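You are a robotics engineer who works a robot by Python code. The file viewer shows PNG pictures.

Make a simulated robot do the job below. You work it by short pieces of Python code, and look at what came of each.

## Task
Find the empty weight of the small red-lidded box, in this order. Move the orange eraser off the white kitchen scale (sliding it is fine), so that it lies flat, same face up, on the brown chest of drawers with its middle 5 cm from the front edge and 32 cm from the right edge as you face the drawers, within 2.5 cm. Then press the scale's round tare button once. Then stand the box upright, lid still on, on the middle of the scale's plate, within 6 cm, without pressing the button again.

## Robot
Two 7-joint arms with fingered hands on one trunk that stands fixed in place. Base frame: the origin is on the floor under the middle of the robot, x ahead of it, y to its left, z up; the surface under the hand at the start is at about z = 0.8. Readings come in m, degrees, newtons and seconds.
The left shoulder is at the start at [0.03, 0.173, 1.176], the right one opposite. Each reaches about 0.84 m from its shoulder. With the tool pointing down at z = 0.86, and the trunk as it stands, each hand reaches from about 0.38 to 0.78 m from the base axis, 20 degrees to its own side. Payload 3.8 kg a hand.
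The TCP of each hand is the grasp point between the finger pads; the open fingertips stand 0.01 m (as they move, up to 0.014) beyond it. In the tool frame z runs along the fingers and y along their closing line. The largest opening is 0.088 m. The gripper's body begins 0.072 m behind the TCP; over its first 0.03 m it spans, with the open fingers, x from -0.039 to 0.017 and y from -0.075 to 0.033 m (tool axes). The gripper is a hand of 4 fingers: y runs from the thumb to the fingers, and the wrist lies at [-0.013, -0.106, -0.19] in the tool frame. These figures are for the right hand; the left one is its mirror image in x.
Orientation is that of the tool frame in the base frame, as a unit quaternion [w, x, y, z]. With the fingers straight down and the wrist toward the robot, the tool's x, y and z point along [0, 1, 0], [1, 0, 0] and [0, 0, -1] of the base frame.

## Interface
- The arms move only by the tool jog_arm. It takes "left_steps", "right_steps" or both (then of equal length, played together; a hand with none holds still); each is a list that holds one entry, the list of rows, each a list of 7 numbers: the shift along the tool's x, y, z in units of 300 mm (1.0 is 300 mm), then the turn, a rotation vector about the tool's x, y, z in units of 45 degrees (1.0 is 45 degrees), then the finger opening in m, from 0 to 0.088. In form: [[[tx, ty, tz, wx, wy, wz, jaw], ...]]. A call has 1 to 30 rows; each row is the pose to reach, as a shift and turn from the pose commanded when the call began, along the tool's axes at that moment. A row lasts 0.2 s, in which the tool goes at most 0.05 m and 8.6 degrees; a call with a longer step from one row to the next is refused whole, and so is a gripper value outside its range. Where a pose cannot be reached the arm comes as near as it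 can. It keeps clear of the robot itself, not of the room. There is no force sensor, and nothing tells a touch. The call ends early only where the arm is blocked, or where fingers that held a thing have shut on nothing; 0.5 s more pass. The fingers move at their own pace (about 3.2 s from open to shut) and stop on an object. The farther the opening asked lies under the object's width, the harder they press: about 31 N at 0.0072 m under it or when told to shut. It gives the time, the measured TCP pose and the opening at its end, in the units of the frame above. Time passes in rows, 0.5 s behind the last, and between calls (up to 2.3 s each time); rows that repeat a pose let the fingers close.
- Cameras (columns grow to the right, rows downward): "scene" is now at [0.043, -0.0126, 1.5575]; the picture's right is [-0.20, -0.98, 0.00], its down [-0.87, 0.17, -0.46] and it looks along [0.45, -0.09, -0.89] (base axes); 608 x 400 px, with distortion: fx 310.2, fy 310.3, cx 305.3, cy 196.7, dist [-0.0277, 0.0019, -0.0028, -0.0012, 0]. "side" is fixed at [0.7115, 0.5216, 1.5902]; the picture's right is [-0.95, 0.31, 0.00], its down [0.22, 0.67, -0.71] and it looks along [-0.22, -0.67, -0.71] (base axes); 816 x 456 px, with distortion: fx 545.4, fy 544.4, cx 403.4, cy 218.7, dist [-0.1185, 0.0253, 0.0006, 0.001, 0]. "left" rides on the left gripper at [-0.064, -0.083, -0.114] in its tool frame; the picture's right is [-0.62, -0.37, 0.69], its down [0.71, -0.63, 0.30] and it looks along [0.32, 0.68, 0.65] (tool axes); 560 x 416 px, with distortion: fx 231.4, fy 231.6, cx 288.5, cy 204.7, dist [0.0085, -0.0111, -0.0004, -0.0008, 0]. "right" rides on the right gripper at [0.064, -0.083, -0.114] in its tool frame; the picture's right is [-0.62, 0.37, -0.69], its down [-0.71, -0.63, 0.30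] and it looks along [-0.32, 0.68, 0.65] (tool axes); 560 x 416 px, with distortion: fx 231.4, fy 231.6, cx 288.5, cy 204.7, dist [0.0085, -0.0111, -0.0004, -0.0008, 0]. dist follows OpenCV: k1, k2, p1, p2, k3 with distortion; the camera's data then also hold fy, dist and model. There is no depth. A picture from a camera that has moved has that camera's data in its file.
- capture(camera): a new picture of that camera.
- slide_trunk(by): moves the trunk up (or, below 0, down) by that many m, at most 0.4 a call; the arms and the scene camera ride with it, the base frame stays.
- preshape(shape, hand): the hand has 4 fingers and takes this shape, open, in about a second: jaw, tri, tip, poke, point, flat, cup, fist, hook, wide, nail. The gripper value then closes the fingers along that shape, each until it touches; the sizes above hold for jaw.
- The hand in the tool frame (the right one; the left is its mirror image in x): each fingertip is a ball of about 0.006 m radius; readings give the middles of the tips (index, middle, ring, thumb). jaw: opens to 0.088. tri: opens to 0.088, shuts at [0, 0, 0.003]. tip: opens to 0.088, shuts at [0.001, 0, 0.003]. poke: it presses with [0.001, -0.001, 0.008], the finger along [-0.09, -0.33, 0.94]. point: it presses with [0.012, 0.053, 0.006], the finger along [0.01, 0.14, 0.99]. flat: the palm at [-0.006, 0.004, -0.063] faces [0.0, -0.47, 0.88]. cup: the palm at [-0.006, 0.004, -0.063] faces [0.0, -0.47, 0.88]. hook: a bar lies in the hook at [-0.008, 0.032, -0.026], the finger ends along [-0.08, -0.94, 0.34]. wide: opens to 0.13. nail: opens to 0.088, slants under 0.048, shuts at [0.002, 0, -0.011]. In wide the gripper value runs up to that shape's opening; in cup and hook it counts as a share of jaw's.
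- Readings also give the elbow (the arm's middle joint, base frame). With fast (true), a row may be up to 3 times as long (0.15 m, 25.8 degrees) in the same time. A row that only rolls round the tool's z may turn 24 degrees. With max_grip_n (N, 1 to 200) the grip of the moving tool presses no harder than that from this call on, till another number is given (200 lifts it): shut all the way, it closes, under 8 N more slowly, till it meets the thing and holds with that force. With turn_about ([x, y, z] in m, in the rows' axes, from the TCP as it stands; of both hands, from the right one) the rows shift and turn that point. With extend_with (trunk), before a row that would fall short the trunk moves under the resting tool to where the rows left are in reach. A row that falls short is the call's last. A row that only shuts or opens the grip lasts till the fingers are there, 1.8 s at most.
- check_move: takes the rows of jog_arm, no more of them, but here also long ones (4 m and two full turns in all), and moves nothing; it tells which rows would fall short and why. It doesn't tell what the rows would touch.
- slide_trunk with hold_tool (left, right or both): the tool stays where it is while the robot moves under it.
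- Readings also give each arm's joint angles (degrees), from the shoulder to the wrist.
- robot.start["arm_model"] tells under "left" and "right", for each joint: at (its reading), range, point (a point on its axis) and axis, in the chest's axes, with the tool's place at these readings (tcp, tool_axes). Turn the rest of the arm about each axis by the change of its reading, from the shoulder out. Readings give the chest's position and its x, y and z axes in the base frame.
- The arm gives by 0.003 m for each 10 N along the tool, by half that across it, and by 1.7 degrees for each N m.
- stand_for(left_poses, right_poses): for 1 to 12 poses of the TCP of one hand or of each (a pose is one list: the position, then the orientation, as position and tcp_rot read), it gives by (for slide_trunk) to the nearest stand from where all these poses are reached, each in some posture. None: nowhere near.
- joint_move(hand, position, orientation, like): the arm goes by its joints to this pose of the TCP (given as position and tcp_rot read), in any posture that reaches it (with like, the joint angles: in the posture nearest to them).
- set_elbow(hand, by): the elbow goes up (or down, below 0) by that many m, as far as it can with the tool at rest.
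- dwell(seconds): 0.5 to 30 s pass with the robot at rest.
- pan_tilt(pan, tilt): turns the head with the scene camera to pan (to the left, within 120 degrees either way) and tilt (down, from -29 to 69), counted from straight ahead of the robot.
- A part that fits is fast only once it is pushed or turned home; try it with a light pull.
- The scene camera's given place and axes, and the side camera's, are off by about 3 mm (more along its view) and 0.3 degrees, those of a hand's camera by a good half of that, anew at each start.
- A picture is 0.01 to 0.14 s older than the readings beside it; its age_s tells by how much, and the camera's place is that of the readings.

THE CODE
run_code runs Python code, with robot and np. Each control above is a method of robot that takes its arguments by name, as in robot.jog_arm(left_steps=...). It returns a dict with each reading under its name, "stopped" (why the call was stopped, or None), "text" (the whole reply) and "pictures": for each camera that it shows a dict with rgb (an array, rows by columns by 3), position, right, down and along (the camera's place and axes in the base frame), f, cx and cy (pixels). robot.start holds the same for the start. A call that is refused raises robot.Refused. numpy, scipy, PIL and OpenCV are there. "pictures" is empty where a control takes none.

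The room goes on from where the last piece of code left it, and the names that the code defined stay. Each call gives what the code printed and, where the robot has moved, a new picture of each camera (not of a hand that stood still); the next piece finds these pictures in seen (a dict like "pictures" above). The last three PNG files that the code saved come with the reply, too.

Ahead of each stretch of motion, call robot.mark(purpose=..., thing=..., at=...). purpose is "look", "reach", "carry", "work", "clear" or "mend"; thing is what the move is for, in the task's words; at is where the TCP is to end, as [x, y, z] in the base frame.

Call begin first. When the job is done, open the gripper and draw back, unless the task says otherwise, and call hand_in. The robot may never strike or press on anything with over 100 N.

Request:
begin()

```text
The code runs in /workdir/runs/start0.
time: 0.0
left_position: [0.55, 0.0949, 1.0209]
left_tcp_rot: [0.0, 0.707, 0.707, 0.001]
left_gripper_width: 0.0874
left_shape: jaw
left_fingertips: [[-0.0054, 0.0495, 0.0022], [0.0089, 0.0496, 0.0031], [0.0227, 0.0497, 0.001], [0.0002, -0.0499, 0.0011]]
left_joint angles: [-37.4, 43.0, -35.8, 108.4, -60.9, 2.6, 70.1]
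left_elbow: [0.2365, 0.1266, 1.4261]
right_position: [0.4864, -0.3044, 1.127]
right_tcp_rot: [0.001, 0.707, 0.707, 0.0]
right_gripper_width: 0.0876
right_shape: jaw
right_fingertips: [[0.0046, 0.0491, 0.0016], [-0.0087, 0.0496, 0.0032], [-0.0235, 0.0502, -0.0003], [0.0008, -0.0497, 0.001]]
right_joint angles: [6.9, 9.9, -7.7, 112.5, -18.6, 17.6, -5.1]
right_elbow: [0.116, -0.2969, 1.4649]
trunk travel left (down, up): [-0.183, 0.407]
chest position: [-0.0003, 0.0002, 1.1766]
chest axes: [[1.0, 0.0, -0.0003], [0.0, 1.0, 0.0001], [0.0003, -0.0001, 1.0]]
head pan, tilt: [-11.3, 62.5]
at 0 s; pictures: scene, right, left, side
```

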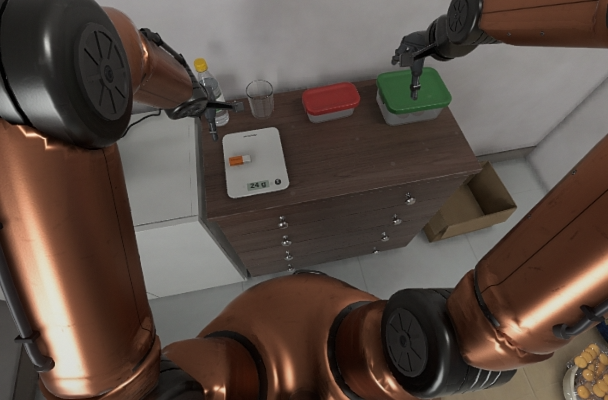

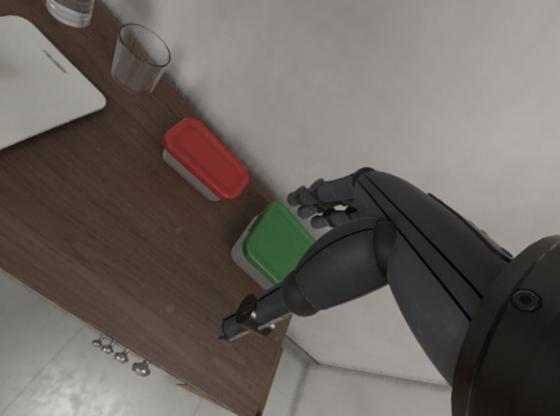

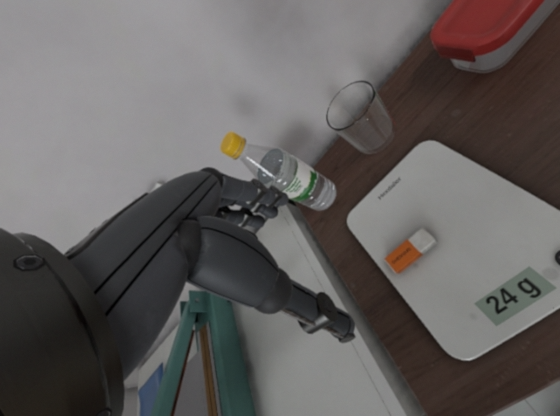

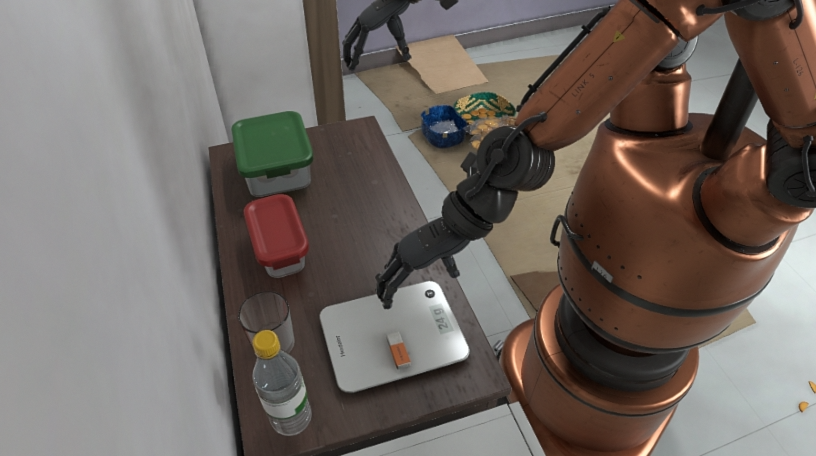

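```python
import cv2, json
from PIL import Image
S=robot.start
print(S.keys())
for k,p in S['pictures'].items():
    print(k,{a:(b if a!='rgb' else b.shape) for a,b in p.items()})
print(S['arm_model'])
def crop(p,box,s,name):
    x0,y0,x1,y1=box
    im=cv2.resize(np.ascontiguousarray(p['rgb'][y0:y1,x0:x1]).astype(np.uint8),None,fx=s,fy=s,interpolation=cv2.INTER_CUBIC)
    Image.fromarray(im).save(name)
P0=S['pictures']
crop(P0['scene'],(180,40,500,240),4,'a.png')
crop(P0['side'],(190,90,530,456),3,'b.png')
crop(P0['left'],(280,0,560,416),3,'c.png')
```

```text
dict_keys(['stopped', 'text', 'time', 'left_position', 'left_tcp_rot', 'left_gripper_width', 'left_shape', 'left_fingertips', 'left_joint angles', 'left_elbow', 'right_position', 'right_tcp_rot', 'right_gripper_width', 'right_shape', 'right_fingertips', 'right_joint angles', 'right_elbow', 'trunk travel left (down, up)', 'chest position', 'chest axes', 'head pan, tilt', 'pictures', 'arm_model'])
scene {'position': array([ 0.043 , -0.0126,  1.5575]), 'right': array([-0.1956, -0.9807,  0.    ]), 'down': array([-0.8698,  0.1735, -0.462 ]), 'along': array([ 0.4531, -0.0903, -0.8869]), 'f': 310.2, 'cx': 305.3, 'cy': 196.7, 'fy': 310.3, 'dist': array([-0.0277,  0.0019, -0.0028, -0.0012,  0.    ]), 'model': 'radial', 'age_s': 0.114, 'rgb': (400, 608, 3)}
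right {'position': array([ 0.4012, -0.2383,  1.2428]), 'right': array([ 0.369 , -0.6199,  0.6925]), 'down': array([-0.6305, -0.7144, -0.3035]), 'along': array([ 0.6828, -0.3247, -0.6544]), 'f': 231.4, 'cx': 288.5, 'cy': 204.7, 'fy': 231.6, 'dist': array([ 0.0085, -0.0111, -0.0004, -0.0008,  0.    ]), 'model': 'radial', 'age_s': 0.108, 'rgb': (416, 560, 3)}
left {'position': array([0.4672, 0.0299, 1.135 ]), 'right': array([-0.367 , -0.6209, -0.6927]), 'down': array([-0.6304,  0.7136, -0.3056]), 'along': array([ 0.6841,  0.3245, -0.6533]), 'f': 231.4, 'cx': 288.5, 'cy': 204.7, 'fy': 231.6, 'dist': array([ 0.0085, -0.0111, -0.0004, -0.0008,  0.    ]), 'model': 'radial', 'age_s': 0.113, 'rgb': (416, 560, 3)}
side {'position': array([0.7115, 0.5216, 1.5902]), 'right': array([-0.9505,  0.3108,  0.    ]), 'down': array([ 0.2192,  0.6704, -0.7089]), 'along': array([-0.2203, -0.6738, -0.7053]), 'f': 545.4, 'cx': 403.4, 'cy': 218.7, 'fy': 544.4, 'dist': array([-0.1185,  0.0253,  0.0006,  0.001 ,  0.    ]), 'model': 'radial', 'age_s': 0.086, 'rgb': (456, 816, 3)}
{'left': {'at': [-37.38, 42.97, -35.84, 108.4, -60.94, 2.59, 70.14], 'range': [[-129.0, 129.0], [-84.0, 118.0], [-147.0, 147.0], [2.0, 147.0], [-164.0, 164.0], [-115.0, 115.0], [-172.0, 172.0]], 'point': [[0.0297, 0.1193, -0.1483], [0.0297, 0.1735, 0.0003], [0.082, 0.1602, 0.0805], [0.2336, 0.1259, 0.248], [0.3195, 0.1162, 0.1946], [0.4437, 0.1076, 0.0351], [0.4859, 0.1076, -0.0208]], 'axis': [[-0.0003, 0.343, 0.9394], [0.6072, 0.7464, -0.2724], [-0.5414, 0.1377, -0.8294], [0.1517, 0.9863, 0.0648], [-0.6138, 0.0426, 0.7884], [0.7509, 0.3397, 0.5663], [-0.6021, 0.0002, 0.7984]], 'slides': [False, False, False, False, False, False, False], 'tcp': [0.5497, 0.0949, -0.1547], 'tool_axes': [[0.0001, 1.0, -0.0002], [1.0, -0.0001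, 0.0004], [0.0004, -0.0002, -1.0]]}, 'right': {'at': [6.91, 9.94, -7.74, 112.51, -18.57, 17.63, -5.12], 'range': [[-129.0, 129.0], [-84.0, 118.0], [-147.0, 147.0], [2.0, 147.0], [-164.0, 164.0], [-115.0, 115.0], [-172.0, 172.0]], 'point': [[0.0297, -0.1191, -0.1483], [0.0297, -0.1734, 0.0003], [0.0462, -0.2079, 0.0891], [0.1187, -0.2948, 0.2876], [0.2148, -0.3115, 0.2592], [0.3797, -0.317, 0.1419], [0.4218, -0.317, 0.086]], 'axis': [[0.0003, 0.3428, -0.9394], [0.1202, 0.9326, 0.3404], [0.1711, -0.3572, 0.9182], [0.2509, 0.917, 0.31], [0.8147, -0.0271, -0.5793], [0.0714, 0.996, 0.0538], [0.6021, 0.0, -0.7984]], 'slides': [False, False, False, False, False, False, False], 'tcp': [0.4856, -0.3044, -0.0478], 'tool_axes': [[0.0, 1.0, 0.0], [1.0, 0.0, 0.0004], [0.0004, 0.0, -1.0]]}}
at 0 s; pictures: a.png, b.png, c.png
```

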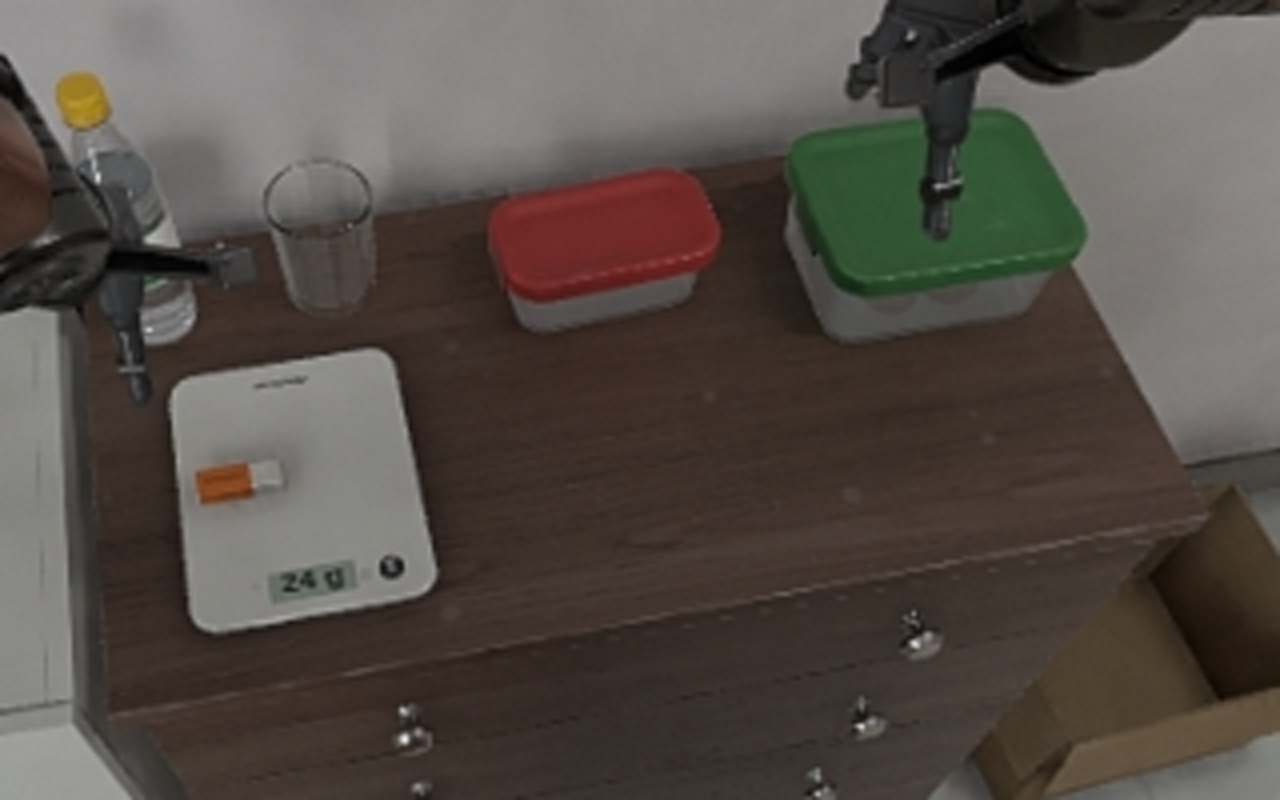

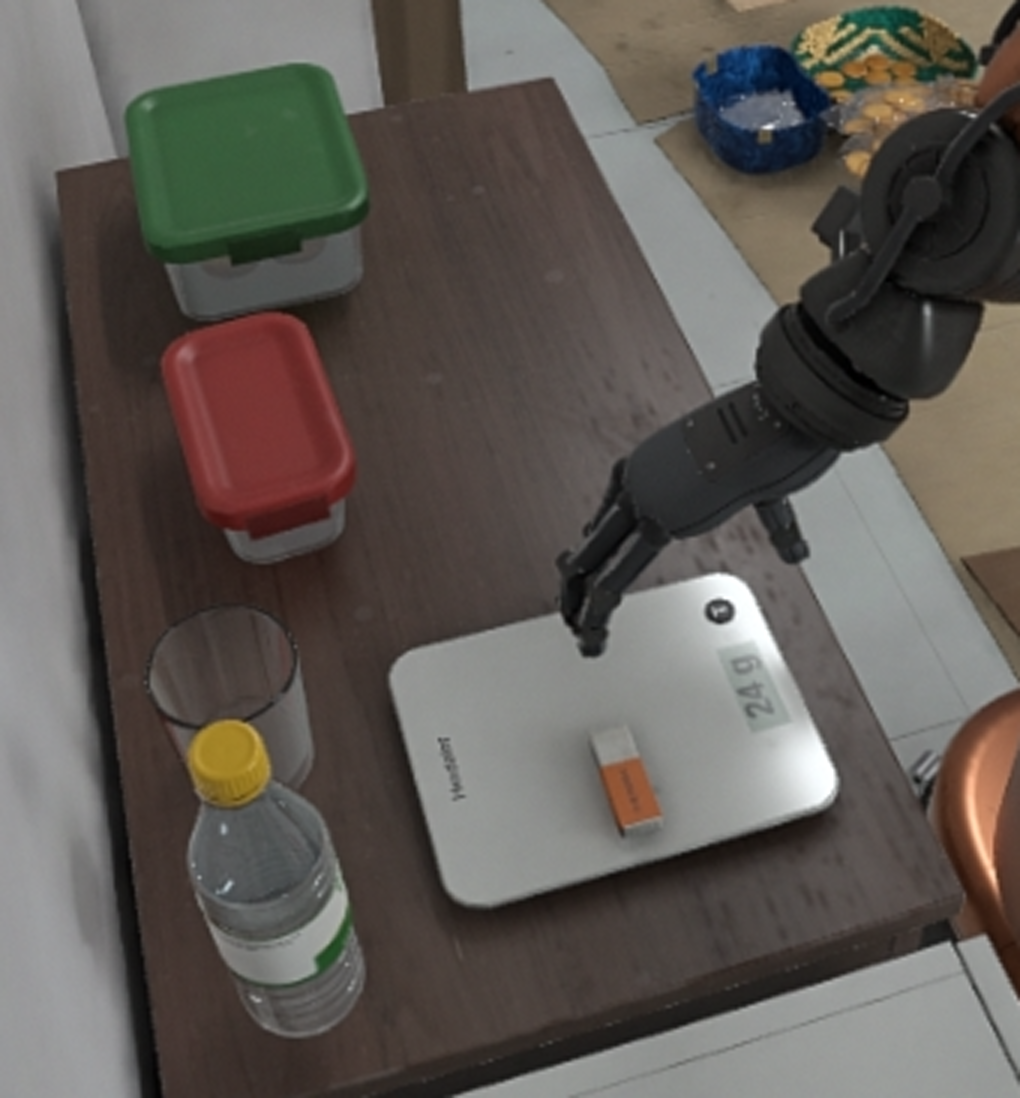

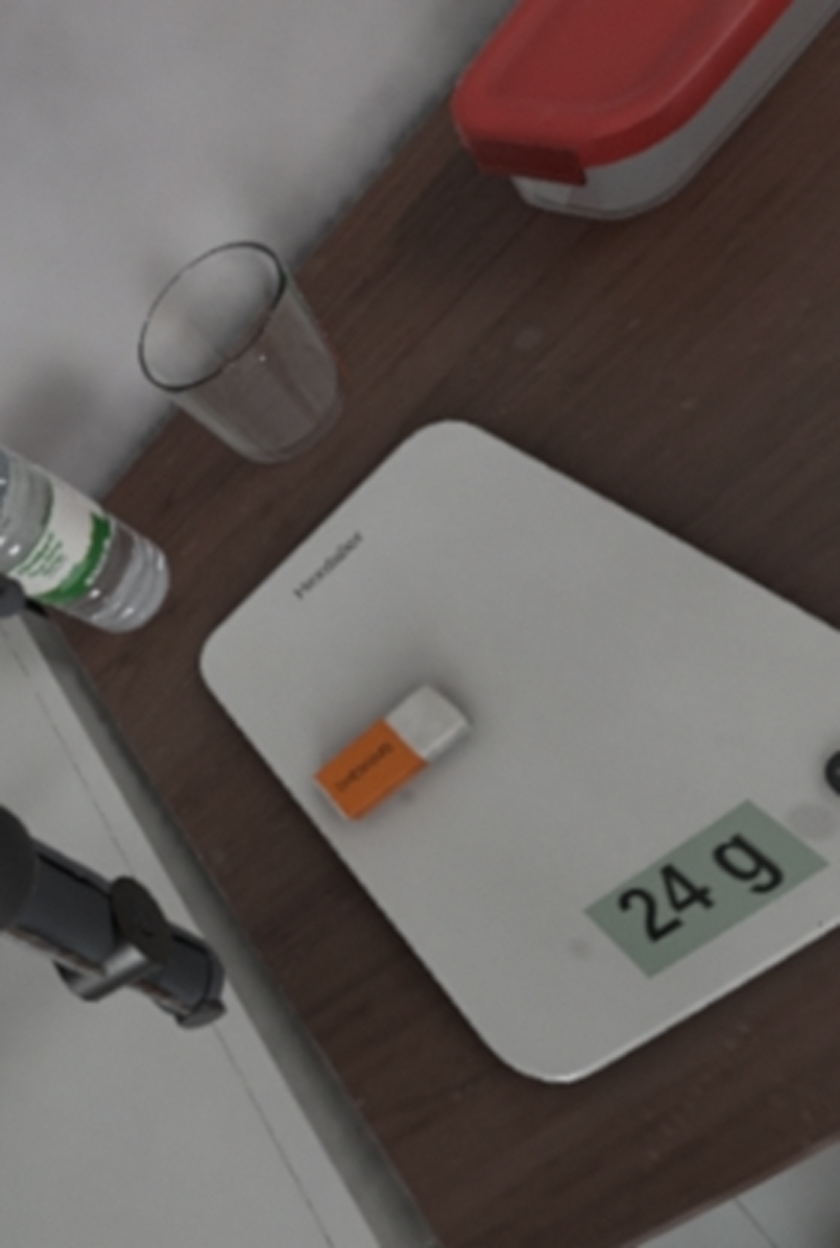

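```python
def KD(p):
    return np.array([[p['f'],0,p['cx']],[0,p.get('fy',p['f']),p['cy']],[0,0,1.]]),np.array(p.get('dist',np.zeros(5)),float)
def ray(p,uv):
    K,D=KD(p)
    n=cv2.undistortPointsIter(np.array([[uv]],float),K,D,None,None,(cv2.TERM_CRITERIA_COUNT|cv2.TERM_CRITERIA_EPS,100,1e-10))[0,0]
    d=n[0]*np.array(p['right'])+n[1]*np.array(p['down'])+np.array(p['along'])
    return np.array(p['position']),d/np.linalg.norm(d)
def onz(p,uv,z):
    o,d=ray(p,uv); return o+d*(z-o[2])/d[2]
def proj(p,X):
    K,D=KD(p); X=np.atleast_2d(X)-p['position']
    c=np.stack([X@p['right'],X@p['down'],X@p['along']],1)
    return cv2.projectPoints(c,np.zeros(3),np.zeros(3),K,D)[0][:,0]
def tri(obs):
    A=np.zeros((3,3));b=np.zeros(3)
    for p,uv in obs:
        o,d=ray(p,uv);M=np.eye(3)-np.outer(d,d);A+=M;b+=M@o
    X=np.linalg.solve(A,b)
    return X.round(4),[ (proj(p,X)[0]-uv).round(1) for p,uv in obs]
def un(box,s,XY): return np.array([box[0]+(XY[0]+.5)/s-.5,box[1]+(XY[1]+.5)/s-.5])
sc=lambda X,Y:(P0['scene'],un((180,40),4,(X,Y)))
sd=lambda X,Y:(P0['side'],un((190,90),3,(X,Y)))
lf=lambda X,Y:(P0['left'],un((280,0),3,(X,Y)))
print('FR',tri([sc(1207,517),sd(553,78)]))
print('FL',tri([sc(108,717),sd(964,897)]))
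print('button',tri([sc(391,567),sd(719,610)]))
print('disp corners',tri([sc(268,574),sd(754,732),lf(584,909)]),tri([sc(355,560),sd(718,648),lf(747,800)]),tri([sc(358,587),sd(755,639),lf(828,862)]),tri([sc(271,603),sd(792,722),lf(650,978)]))
print('logo',tri([sc(281,382),sd(451,769),lf(328,564)]))
print('eraser orange',tri([sc(196,470),sd(624,826),lf(314,775)]),tri([sc(247,463),sd(601,767),lf(384,720)]),tri([sc(251,492),sd(641,757),lf(423,762)]),tri([sc(199,500),sd(662,816),lf(350,819)]))
crop(P0['right'],(0,0,330,330),4,'a.png')
crop(P0['side'],(370,310,440,380),12,'b.png')
crop(P0['left'],(370,210,450,290),12,'c.png')
```

```text
FR (array([ 0.4193, -0.6132,  0.7985]), [array([ 0.1, -0.1]), array([0.1, 0.1])])
FL (array([0.4191, 0.1812, 0.7948]), [array([ 0.3, -0.3]), array([0.6, 0.4])])
button (array([ 0.4839, -0.0229,  0.8179]), [array([ 0.3, -0.5]), array([0.7, 0.6])])
disp corners (array([0.4952, 0.0611, 0.8165]), [array([ 0.4, -0.3]), array([-0.1,  0.3]), array([-0.2,  1.2])]) (array([0.4947, 0.0012, 0.8169]), [array([ 0.2, -0.4]), array([-0.1,  0.3]), array([0.7, 1.1])]) (array([0.472 , 0.0017, 0.8175]), [array([ 0.4, -0.2]), array([-0.,  0.]), array([-0.8,  1.2])]) (array([0.4719, 0.0615, 0.8162]), [array([ 0.5, -0.2]), array([0.3, 0.2]), array([-1. ,  0.4])])
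logo (array([0.6607, 0.0324, 0.8165]), [array([ 0.6, -0.7]), array([0.1, 0.3]), array([-0.1,  1.5])])
eraser orange (array([0.5837, 0.101 , 0.8278]), [array([ 0.3, -0.4]), array([-0.1,  0.3]), array([0.1, 1. ])]) (array([0.5834, 0.0637, 0.8273]), [array([ 0.7, -0.6]), array([0.7, 0.7]), array([-0.5,  0.7])]) (array([0.5607, 0.0639, 0.8254]), [array([ 0.6, -0.9]), array([0.7, 1. ]), array([0.5, 1.1])]) (array([0.5615, 0.1012, 0.8246]), [array([ 0.4, -0.8]), array([0.6, 0.9]), array([0.7, 0.9])])
at 0 s; pictures: a.png, b.png, c.png
```

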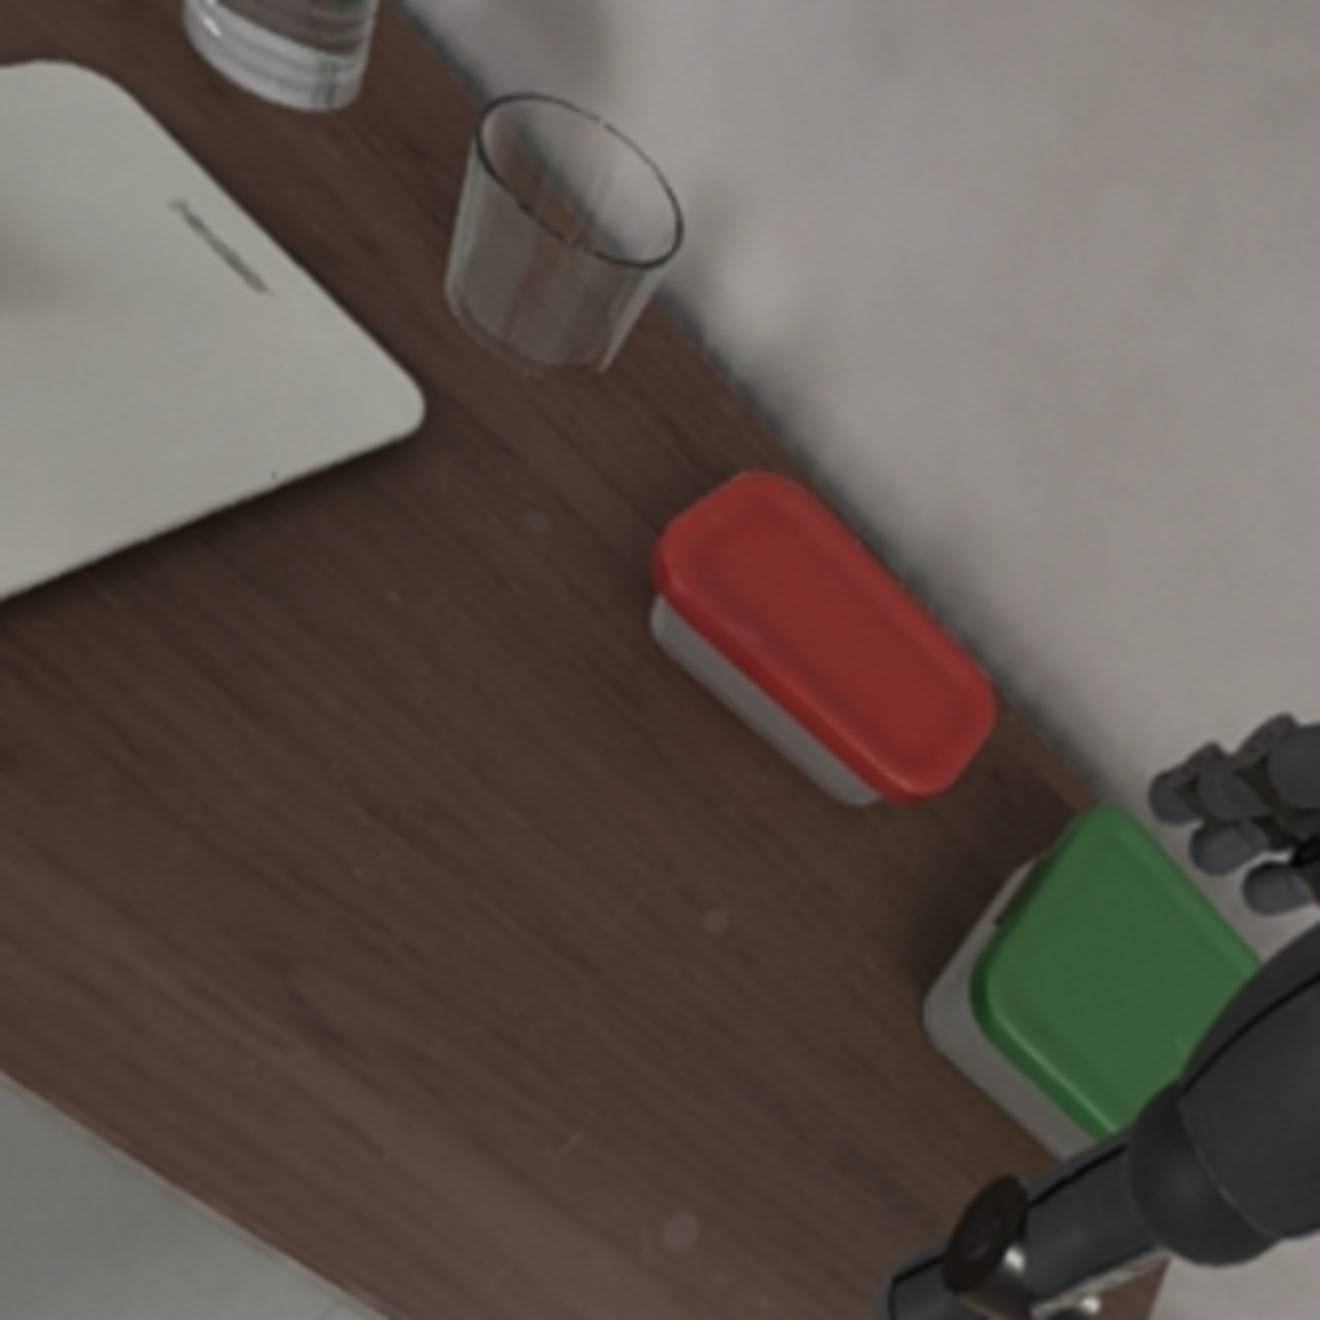

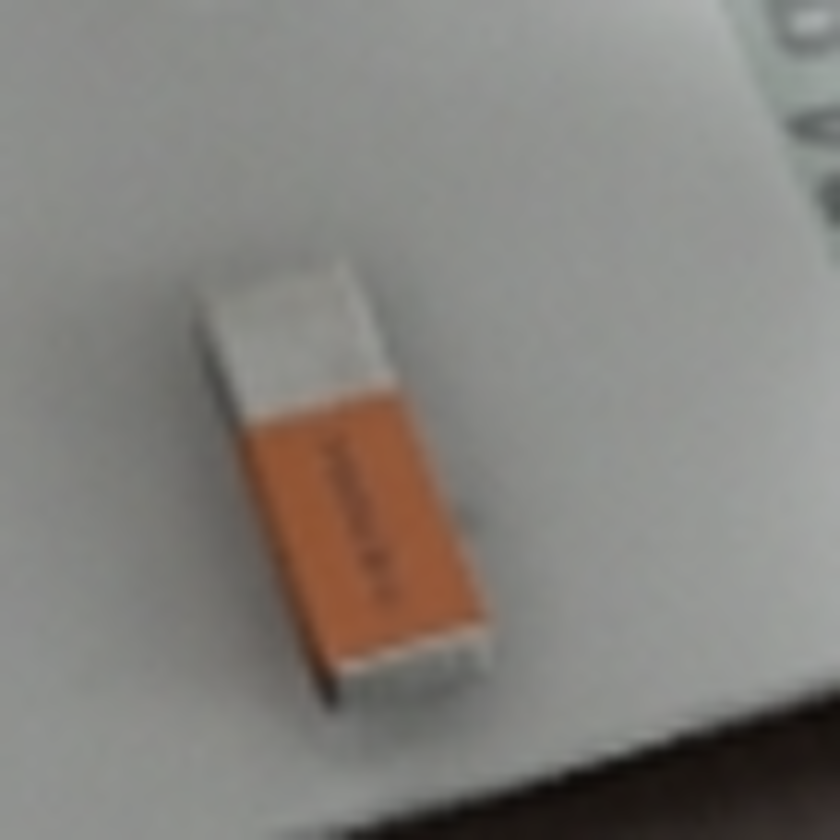

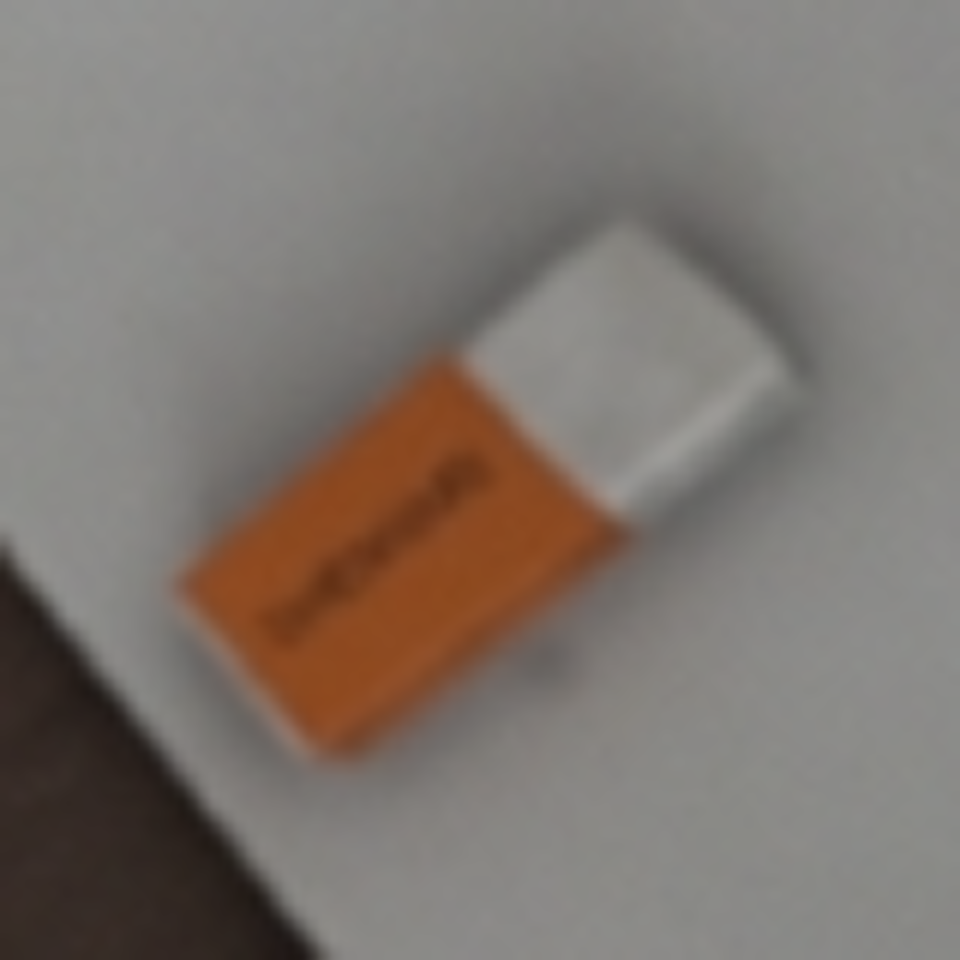

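```python
rt=lambda X,Y:(P0['right'],un((0,0),4,(X,Y)))
print('spot1',tri([sc(709,396),sd(434,379),rt(715,921)]))
print('spot2',tri([sc(852,494),sd(554,276),rt(680,1231)]))
print('spot3',tri([sc(450,346),sd(361,612),rt(537,520),lf(527,338)]))
print('logo',tri([sc(281,382),sd(451,769),lf(328,564),rt(220,247)]))
sd2=lambda X,Y:(P0['side'],un((370,310),12,(X,Y)))
lf2=lambda X,Y:(P0['left'],un((370,210),12,(X,Y)))
for a,b in [((200,288),(628,212)),((345,256),(785,362)),((250,425),(448,348)),((400,385),(612,505)),((335,668),(172,588)),((488,622),(318,752))]:
    print(tri([sd2(*a),lf2(*b)]))
def rect(p,xr,yr,z,res=0.0005,grid=0.02):
    xs=np.arange(xr[1],xr[0],-res); ys=np.arange(yr[1],yr[0],-res)
    Y,X=np.meshgrid(ys,xs)
    uv=proj(p,np.stack([X.ravel(),Y.ravel(),np.full(X.size,z)],1)).reshape(X.shape+(2,)).astype(np.float32)
    im=cv2.remap(np.ascontiguousarray(p['rgb']).astype(np.uint8),uv[...,0],uv[...,1],cv2.INTER_CUBIC)
    ov=im.copy()
    for x in np.arange(np.ceil(xr[0]/grid)*grid,xr[1],grid):
        r=int(round((xr[1]-x)/res)); cv2.line(ov,(0,r),(im.shape[1],r),(0,255,255),1)
    for y in np.arange(np.ceil(yr[0]/grid)*grid,yr[1],grid):
        c=int(round((yr[1]-y)/res)); cv2.line(ov,(c,0),(c,im.shape[0]),(0,255,255),1)
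    im=cv2.addWeighted(im,.75,ov,.25,0)
    for x in np.arange(np.ceil(xr[0]/grid)*grid,xr[1],grid):
        r=int(round((xr[1]-x)/res)); cv2.putText(im,'%.2f'%x,(0,r),0,.35,(255,255,0))
    for y in np.arange(np.ceil(yr[0]/grid)*grid,yr[1],grid):
        c=int(round((yr[1]-y)/res)); cv2.putText(im,'%d'%round(y*100),(c,10),0,.35,(255,255,0))
    return im
# lid centroid
obs=[]
for k in ['scene','side','right']:
    im=P0[k]['rgb'].astype(int)
    m=((im[...,0]>2.0*im[...,1])&(im[...,0]>70)&(abs(im[...,1]-im[...,2])<14)).astype(np.uint8)
    n,l,st,c=cv2.connectedComponentsWithStats(m); i=1+np.argmax(st[1:,4]); print(k,st[i],c[i]); obs.append((P0[k],c[i]))
print(tri(obs))
zl=tri(obs)[0][2]+0.005
ims=[rect(P0[k],(0.62,0.86),(-0.34,-0.04),zl) for k in ['scene','side','right','left']]
Image.fromarray(np.vstack([np.hstack(ims[:2]),np.hstack(ims[2:])])).save('a.png')
ims=[rect(P0[k],(0.38,0.90),(-0.66,0.22),0.797,0.0008,0.04) for k in ['scene','side']]
Image.fromarray(np.vstack(ims)).save('b.png')
ims=[rect(P0[k],(0.44,0.70),(-0.08,0.14),0.817) for k in ['scene','side','left']]
Image.fromarray(np.hstack(ims)).save('c.png')
```

```text
spot1 (array([ 0.5962, -0.2856,  0.7976]), [array([0.5, 0.1]), array([0.9, 0.5]), array([ 0.9, -1. ])])
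spot2 (array([ 0.4876, -0.3634,  0.7992]), [array([0.5, 0.3]), array([0.9, 0.1]), array([ 1.2, -1.8])])
spot3 (array([ 0.6832, -0.1002,  0.8001]), [array([ 0.6, -0.6]), array([1.6, 0.5]), array([ 1.7, -0.4]), array([-0.4,  1.8])])
logo (array([0.6589, 0.0333, 0.8179]), [array([ 0.3, -0.5]), array([ 1.3, -0. ]), array([-0.1,  2.3]), array([2.9, 0.3])])
(array([0.5836, 0.04  , 0.8291]), [array([0.1, 0. ]), array([-0. , -0.1])])
(array([0.5632, 0.0406, 0.8284]), [array([-0., -0.]), array([0., 0.])])
(array([0.5841, 0.0625, 0.8293]), [array([-0.3, -0.2]), array([0.1, 0.5])])
(array([0.5627, 0.062 , 0.8279]), [array([-0.3, -0.1]), array([0.1, 0.4])])
(array([0.5842, 0.1012, 0.8286]), [array([-0.2, -0.1]), array([0. , 0.2])])
(array([0.5625, 0.1004, 0.8274]), [array([-0., -0.]), array([-0., -0.])])
scene [ 302   83   58   32 1381] [330.47646633  98.4583635 ]
side [ 245  195   63   71 2886] [275.78828829 229.5977131 ]
right [ 163  118   86   83 3745] [205.91722296 158.09105474]
(array([ 0.7171, -0.2234,  0.8566]), [array([-0.7,  0.2]), array([1.6, 0.7]), array([2.5, 0.3])])
at 0 s; pictures: a.png, b.png, c.png
```

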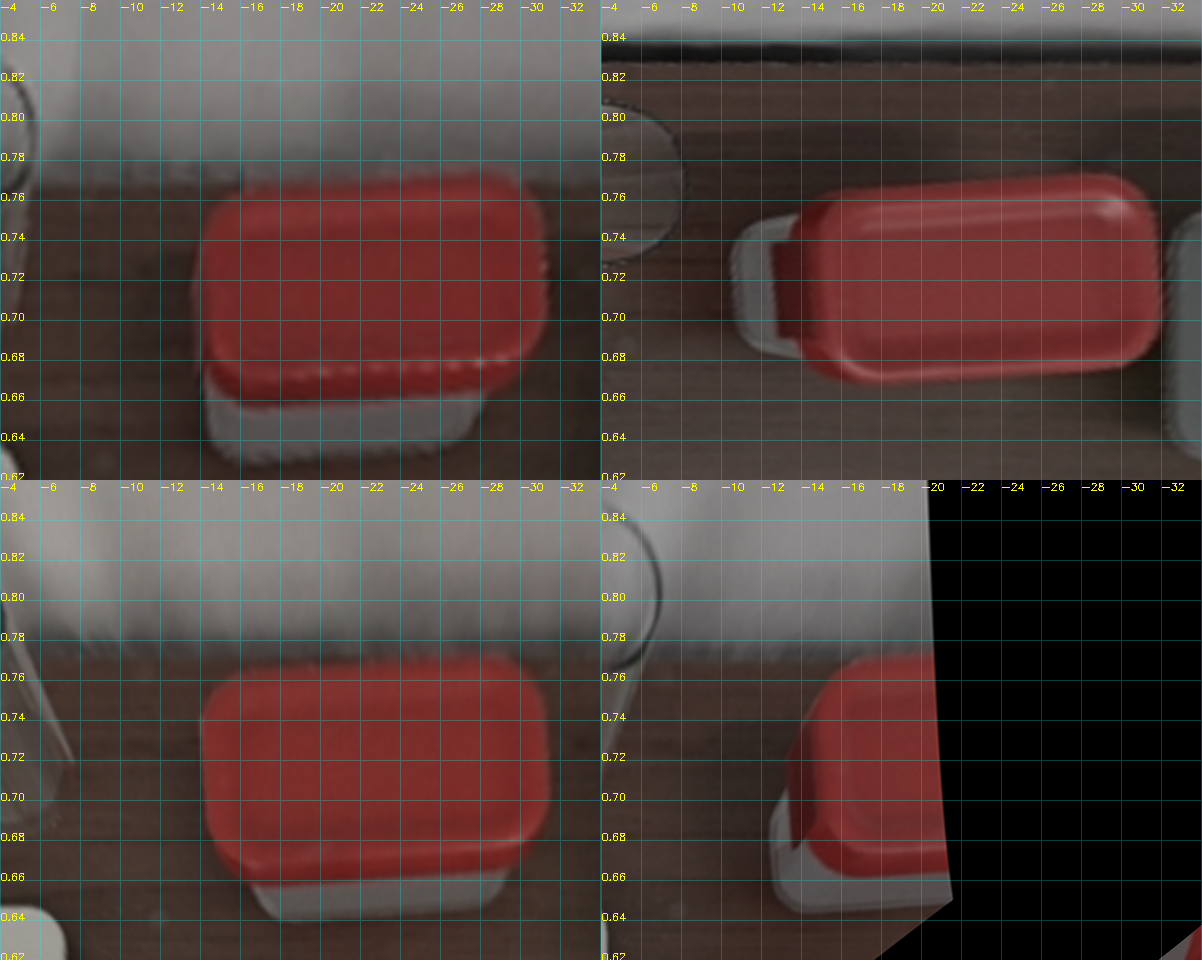

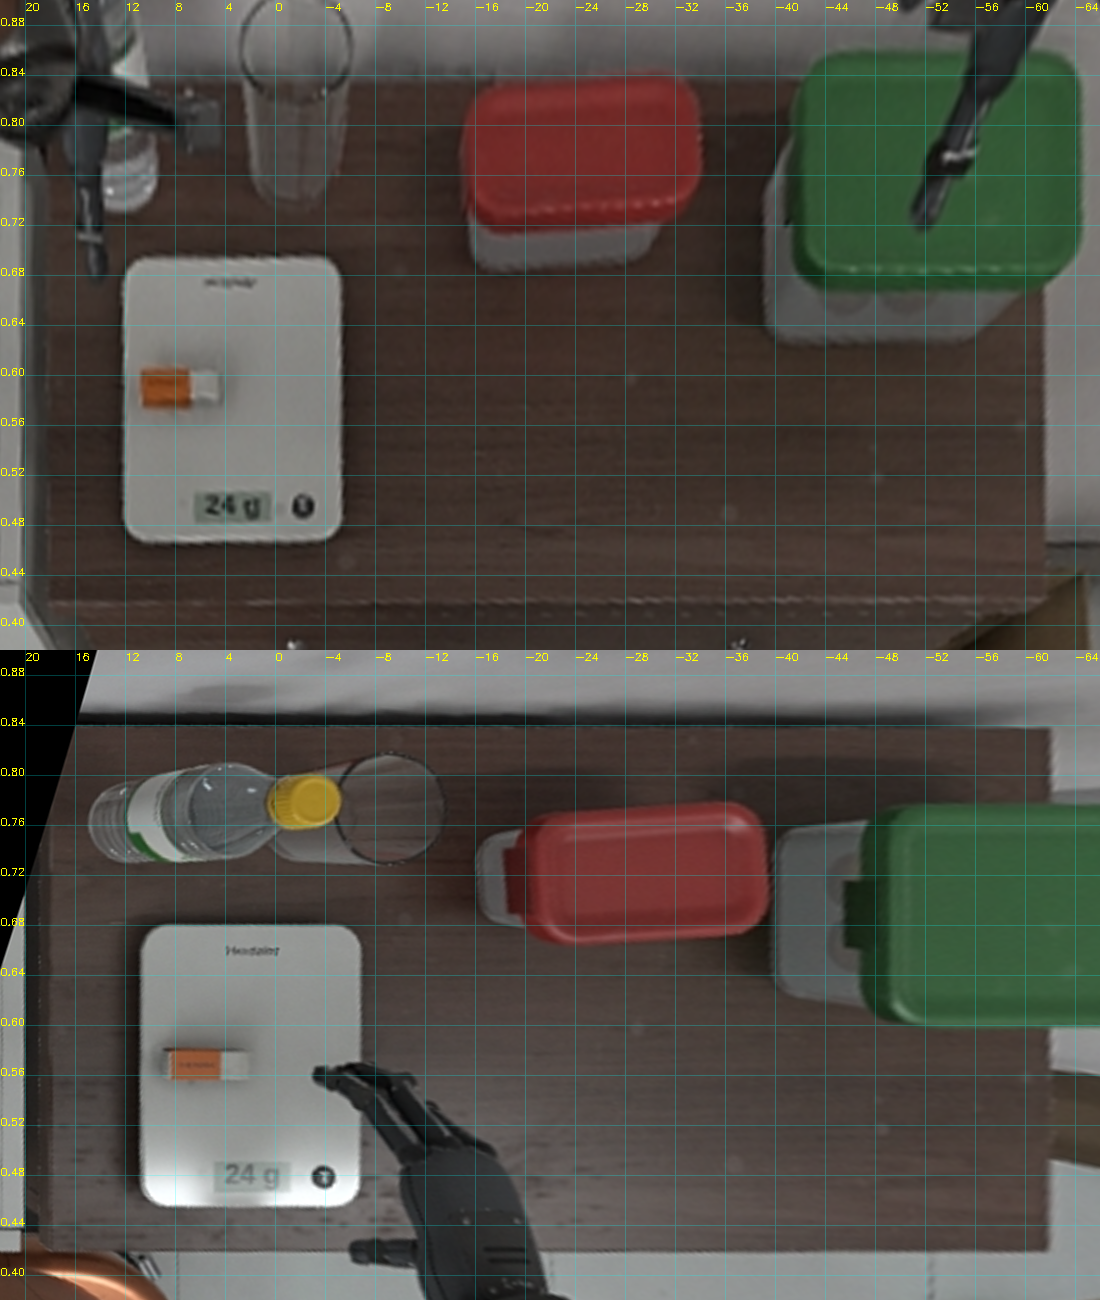

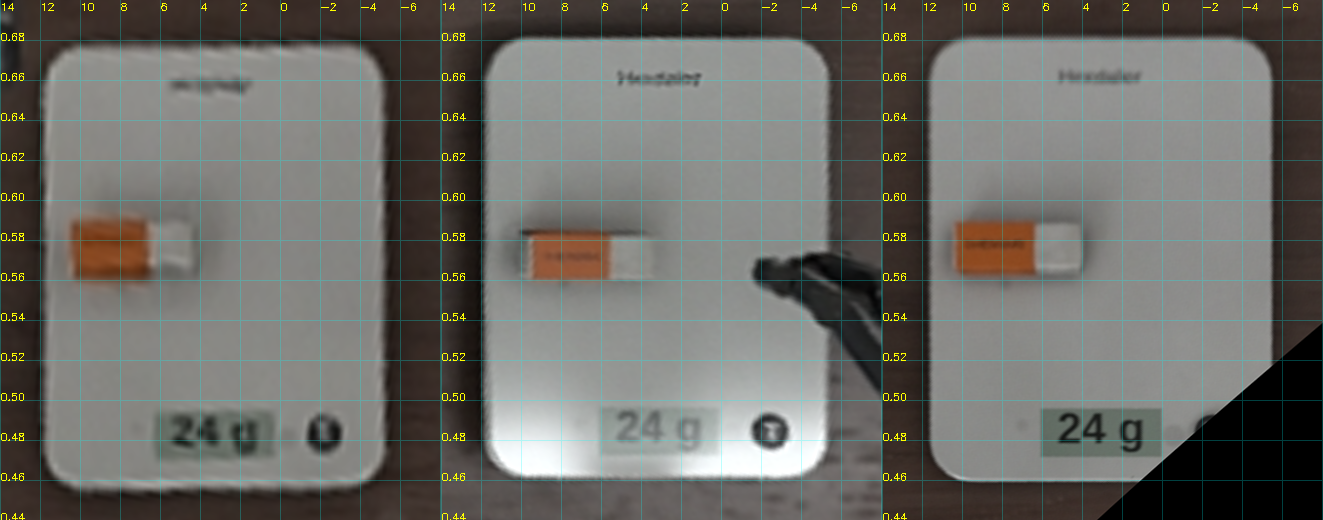

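```python
from scipy.spatial.transform import Rotation as Rot, Slerp
R0=np.array([[0,1,0],[1,0,0],[0,0,-1.]]).T
def q2R(q): return Rot.from_quat([q[1],q[2],q[3],q[0]]).as_matrix()
def R2q(R):
    q=Rot.from_matrix(R).as_quat(); return [q[3],q[0],q[1],q[2]]
def Rz(a): return Rot.from_euler('z',a,degrees=True).as_matrix()
def Ry(a): return Rot.from_euler('y',a,degrees=True).as_matrix()
def Rx(a): return Rot.from_euler('x',a,degrees=True).as_matrix()
cmd={h:[np.array(S[h+'_position']),R0.copy(),0.088] for h in ['left','right']}
def row(h,p,R,j):
    p0,Rc,_=cmd[h]
    return [float(v) for v in list(Rc.T@(np.array(p)-p0)/0.3)+list(Rot.from_matrix(Rc.T@R).as_rotvec(degrees=True)/45)+[j]]
def chk(h,poses):
    r=robot.check_move(**{h+'_steps':[[row(h,*q) for q in poses]]}); print(r['text']); return r
for yaw in [0,-20,-35]:
    print(yaw); chk('left',[([0.573,0.071,0.828],R0,0.04),([0.573,0.071,0.88],R0,0.04),([0.469,-0.296,0.87],Rz(yaw)@R0,0.04),([0.469,-0.296,0.808],Rz(yaw)@R0,0.04)])
print('right')
for yaw in [0,15]:
    chk('right',[([0.72,-0.226,0.93],Rz(3)@R0,0.08),([0.72,-0.226,0.84],Rz(3)@R0,0.08),([0.70,-0.226,0.93],Rz(3)@R0,0.08),([0.571,0.032,0.93],Rz(yaw)@R0,0.08),([0.571,0.032,0.86],Rz(yaw)@R0,0.08)])
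def fk(h,q,chest=np.array([0,0,1.1766])):
    m=S['arm_model'][h]; R=np.eye(3); t=np.zeros(3); pts=[]
    for i in range(7):
        a=np.array(m['axis'][i]);a/=np.linalg.norm(a); p=np.array(m['point'][i])
        pts.append(R@p+t+chest)
        Ri=Rot.from_rotvec(a*np.radians(q[i]-m['at'][i])).as_matrix()
        t=R@(p-Ri@p)+t; R=R@Ri
    return np.array(pts),R@np.array(m['tcp'])+t+chest,R@np.array(m['tool_axes']).T
print(fk('right',S['right_joint angles'])[0].round(3))
```

```text
0
every row is in reach
left fingertips at the last pose, as now bent (base frame): [[0.518, -0.301, 0.806], [0.519, -0.287, 0.805], [0.519, -0.273, 0.808], [0.419, -0.296, 0.807]]
-20
every row is in reach
left fingertips at the last pose, as now bent (base frame): [[0.513, -0.318, 0.806], [0.519, -0.305, 0.805], [0.524, -0.292, 0.808], [0.422, -0.279, 0.807]]
-35
every row is in reach
left fingertips at the last pose, as now bent (base frame): [[0.506, -0.328, 0.806], [0.515, -0.317, 0.805], [0.523, -0.306, 0.808], [0.428, -0.267, 0.807]]
right
right hand would fall short: row 4, 5 (row 4: the arm would meet the other arm; short by 0.045 m and 0.0 degrees; another posture of the arm reaches the last pose; with extend_with the robot looks for a place from which the rows are in reach)
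right fingertips at the last pose, as now bent (base frame): [[0.62, 0.037, 0.859], [0.621, 0.023, 0.858], [0.621, 0.009, 0.861], [0.521, 0.032, 0.86]]
right hand would fall short: row 4 (row 4: the arm would meet the other arm; short by 0.015 m and 1.0 degrees; another posture of the arm reaches the last pose; with extend_with the robot looks for a place from which the rows are in reach)
right fingertips at the last pose, as now bent (base frame): [[0.617, 0.049, 0.859], [0.621, 0.036, 0.858], [0.625, 0.023, 0.861], [0.522, 0.019, 0.86]]
[[ 0.03  -0.119  1.028]
 [ 0.03  -0.173  1.177]
 [ 0.046 -0.208  1.266]
 [ 0.118 -0.295  1.464]
 [ 0.215 -0.311  1.436]
 [ 0.38  -0.317  1.319]
 [ 0.422 -0.317  1.263]]
at 0 s; pictures: scene, side
```

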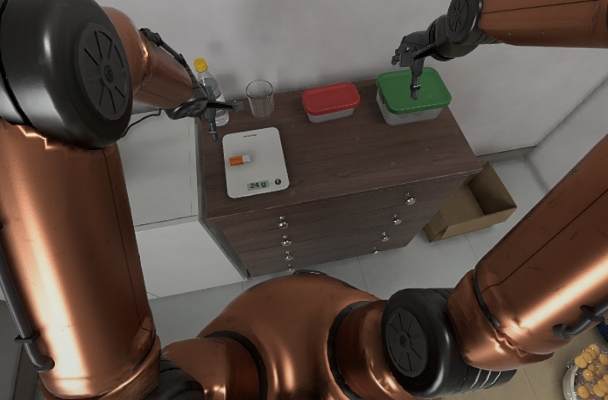

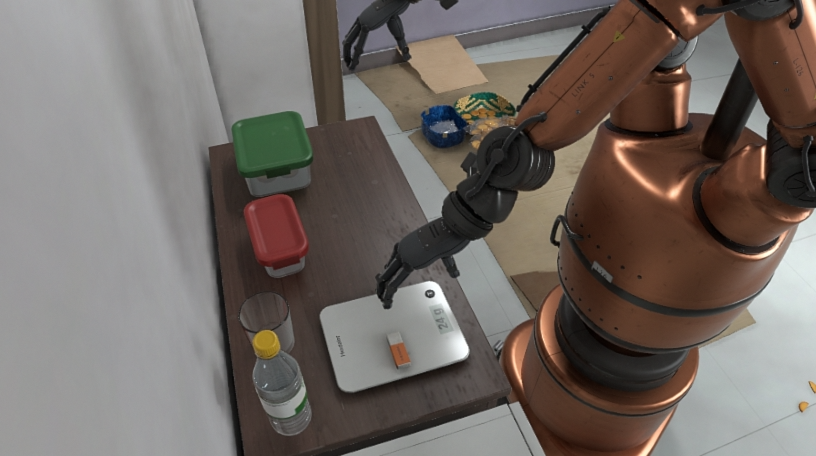

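```python
from math import comb
def path(h,pts,R=None,j=None,step=0.035,n=None,jspan=(0,1),rspan=(0,1)):
    """Bezier from the commanded pose by control points pts (last = goal), eased"""
    p0,Rc,j0=cmd[h]; R=Rc if R is None else R; j=j0 if j is None else j
    C=np.array([p0]+[np.array(p,float) for p in pts]); d=len(C)-1
    t=np.linspace(0,1,400)
    B=sum(comb(d,i)*((1-t)**(d-i)*t**i)[:,None]*C[i] for i in range(d+1))
    s=np.r_[0,np.cumsum(np.linalg.norm(np.diff(B,axis=0),axis=1))]; L=s[-1]
    ang=np.degrees(Rot.from_matrix(Rc.T@R).magnitude())
    if n is None: n=int(max(2,np.ceil(1.5*L/step),np.ceil(1.5*ang/7/(rspan[1]-rspan[0]))))
    sl=Slerp([0,1],Rot.from_matrix([Rc,R])); out=[]
    for k in range(1,n+1):
        u=k/n; e=u*u*(3-2*u)
        p=np.array([np.interp(e*L,s,B[:,i]) for i in range(3)]) if L>1e-9 else p0
        er=np.clip((e-rspan[0])/(rspan[1]-rspan[0]),0,1); ej=np.clip((u-jspan[0])/(jspan[1]-jspan[0]),0,1)
        out.append((p,sl(er).as_matrix(),j0+(j-j0)*ej))
    return out
def show(r,hs):
    print('t',r['time'],'stopped',r['stopped'])
    for h in hs:
        for k in ['position','tcp_rot','gripper_width','shape','fingertips','joint angles','elbow']: print(' ',h,k,np.array(r[h+'_'+k]).tolist())
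    print(' chest',r['chest position'])
def go(left=None,right=None,**kw):
    global last
    a={}; d={'left':left,'right':right}
    for h,ps in d.items():
        if ps: a[h+'_steps']=[[row(h,*q) for q in ps]]
    r=robot.jog_arm(**a,**kw); last=r
    for h,ps in d.items():
        if ps: cmd[h]=[np.array(ps[-1][0]),ps[-1][1],ps[-1][2]]
    show(r,[h for h in d if d[h]])
    if r['stopped'] or 'short' in r['text']: print(r['text'])
    return r
robot.mark(purpose='reach',thing='orange eraser',at=[0.5735,0.069,0.828])
r=go(left=path('left',[[0.5735,0.069,0.93],[0.5735,0.069,0.856]],R0,0.04,n=10,jspan=(0,0.9)))
print(r['pictures'].keys())
```

```text
t 2.5 stopped None
  left position [0.574, 0.0688, 0.8546]
  left tcp_rot [0.0, 0.707, 0.707, 0.001]
  left gripper_width 0.0402
  left shape jaw
  left fingertips [[-0.005, 0.0272, 0.0032], [0.0091, 0.0264, 0.0028], [0.0234, 0.0258, 0.0001], [-0.0001, -0.0258, 0.0019]]
  left joint angles [-40.5, 79.3, -49.2, 96.3, -40.6, -18.4, 73.5]
  left elbow [0.2928, 0.0084, 1.2758]
 chest [-0.0002, 0.0002, 1.1771]
dict_keys([])
at 2 s; pictures: scene, left, side
```

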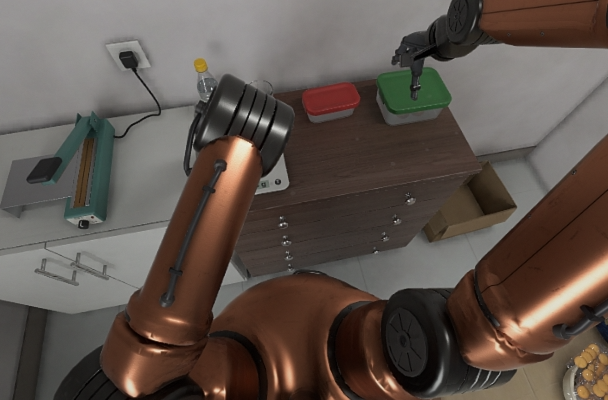

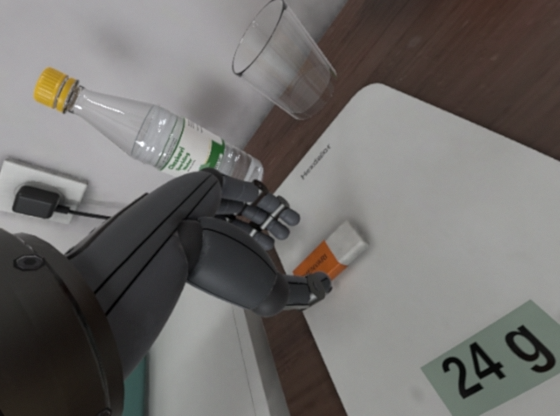

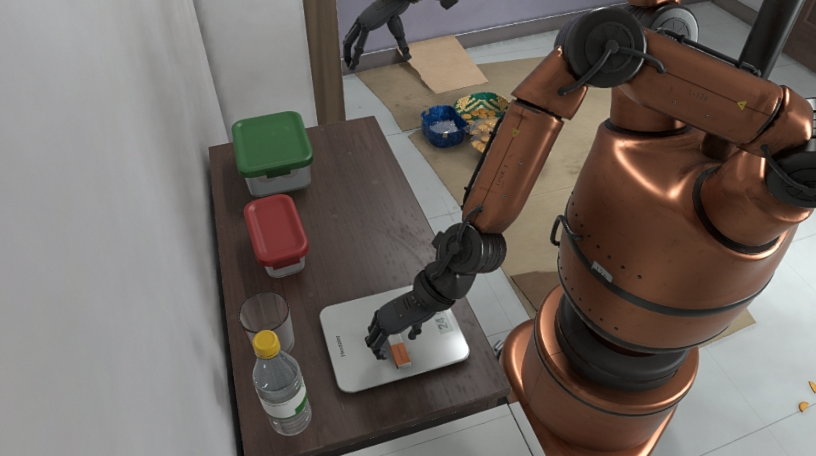

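```python
P1=dict(seen)
crop(P1['left'],(260,130,560,416),4,'a.png')
ims=[rect(p,(0.44,0.70),(-0.08,0.14),0.817) for p in [P0['left'],P1['left']]]
ims2=[rect(p,(0.44,0.70),(-0.08,0.14),0.8285) for p in [P0['left'],P1['left']]]
Image.fromarray(np.vstack([np.hstack(ims),np.hstack(ims2)])).save('b.png')
def tipsW(r,h): return np.array(r[h+'_position'])+np.array(r[h+'_fingertips'])@q2R(r[h+'_tcp_rot']).T
def overlay(p,box,s,X,name):
    x0,y0,x1,y1=box
    im=cv2.resize(np.ascontiguousarray(p['rgb'][y0:y1,x0:x1]).astype(np.uint8),None,fx=s,fy=s,interpolation=cv2.INTER_CUBIC)
    for u,v in proj(p,np.array(X,float)): cv2.circle(im,(int(round((u-x0+.5)*s-.5)),int(round((v-y0+.5)*s-.5))),3,(0,255,0),-1)
    Image.fromarray(im).save(name)
overlay(P1['side'],(340,280,470,390),8,tipsW(last,'left'),'c.png')
# photometric height of the plate
for (xr,yr) in [((0.484,0.505),(0.012,0.066)),((0.65,0.675),(0.0,0.06))]:
  for z in [0.813,0.815,0.817,0.819,0.821]:
    def raw(p):
        xs=np.arange(xr[1],xr[0],-.00025); ys=np.arange(yr[1],yr[0],-.00025);Y,X=np.meshgrid(ys,xs)
        uv=proj(p,np.stack([X.ravel(),Y.ravel(),np.full(X.size,z)],1)).reshape(X.shape+(2,)).astype(np.float32)
        return cv2.remap(p['rgb'].astype(np.float32).mean(2),uv[...,0],uv[...,1],cv2.INTER_LINEAR,borderMode=cv2.BORDER_REPLICATE)
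    print(xr,z,np.corrcoef(raw(P0['left']).ravel(),raw(P1['left']).ravel())[0,1].round(3))
```

```text
(0.484, 0.505) 0.813 0.955
(0.484, 0.505) 0.815 0.96
(0.484, 0.505) 0.817 0.948
(0.484, 0.505) 0.819 0.919
(0.484, 0.505) 0.821 0.877
(0.65, 0.675) 0.813 0.398
(0.65, 0.675) 0.815 0.644
(0.65, 0.675) 0.817 0.845
(0.65, 0.675) 0.819 0.94
(0.65, 0.675) 0.821 0.899
at 2 s; pictures: a.png, b.png, c.png
```

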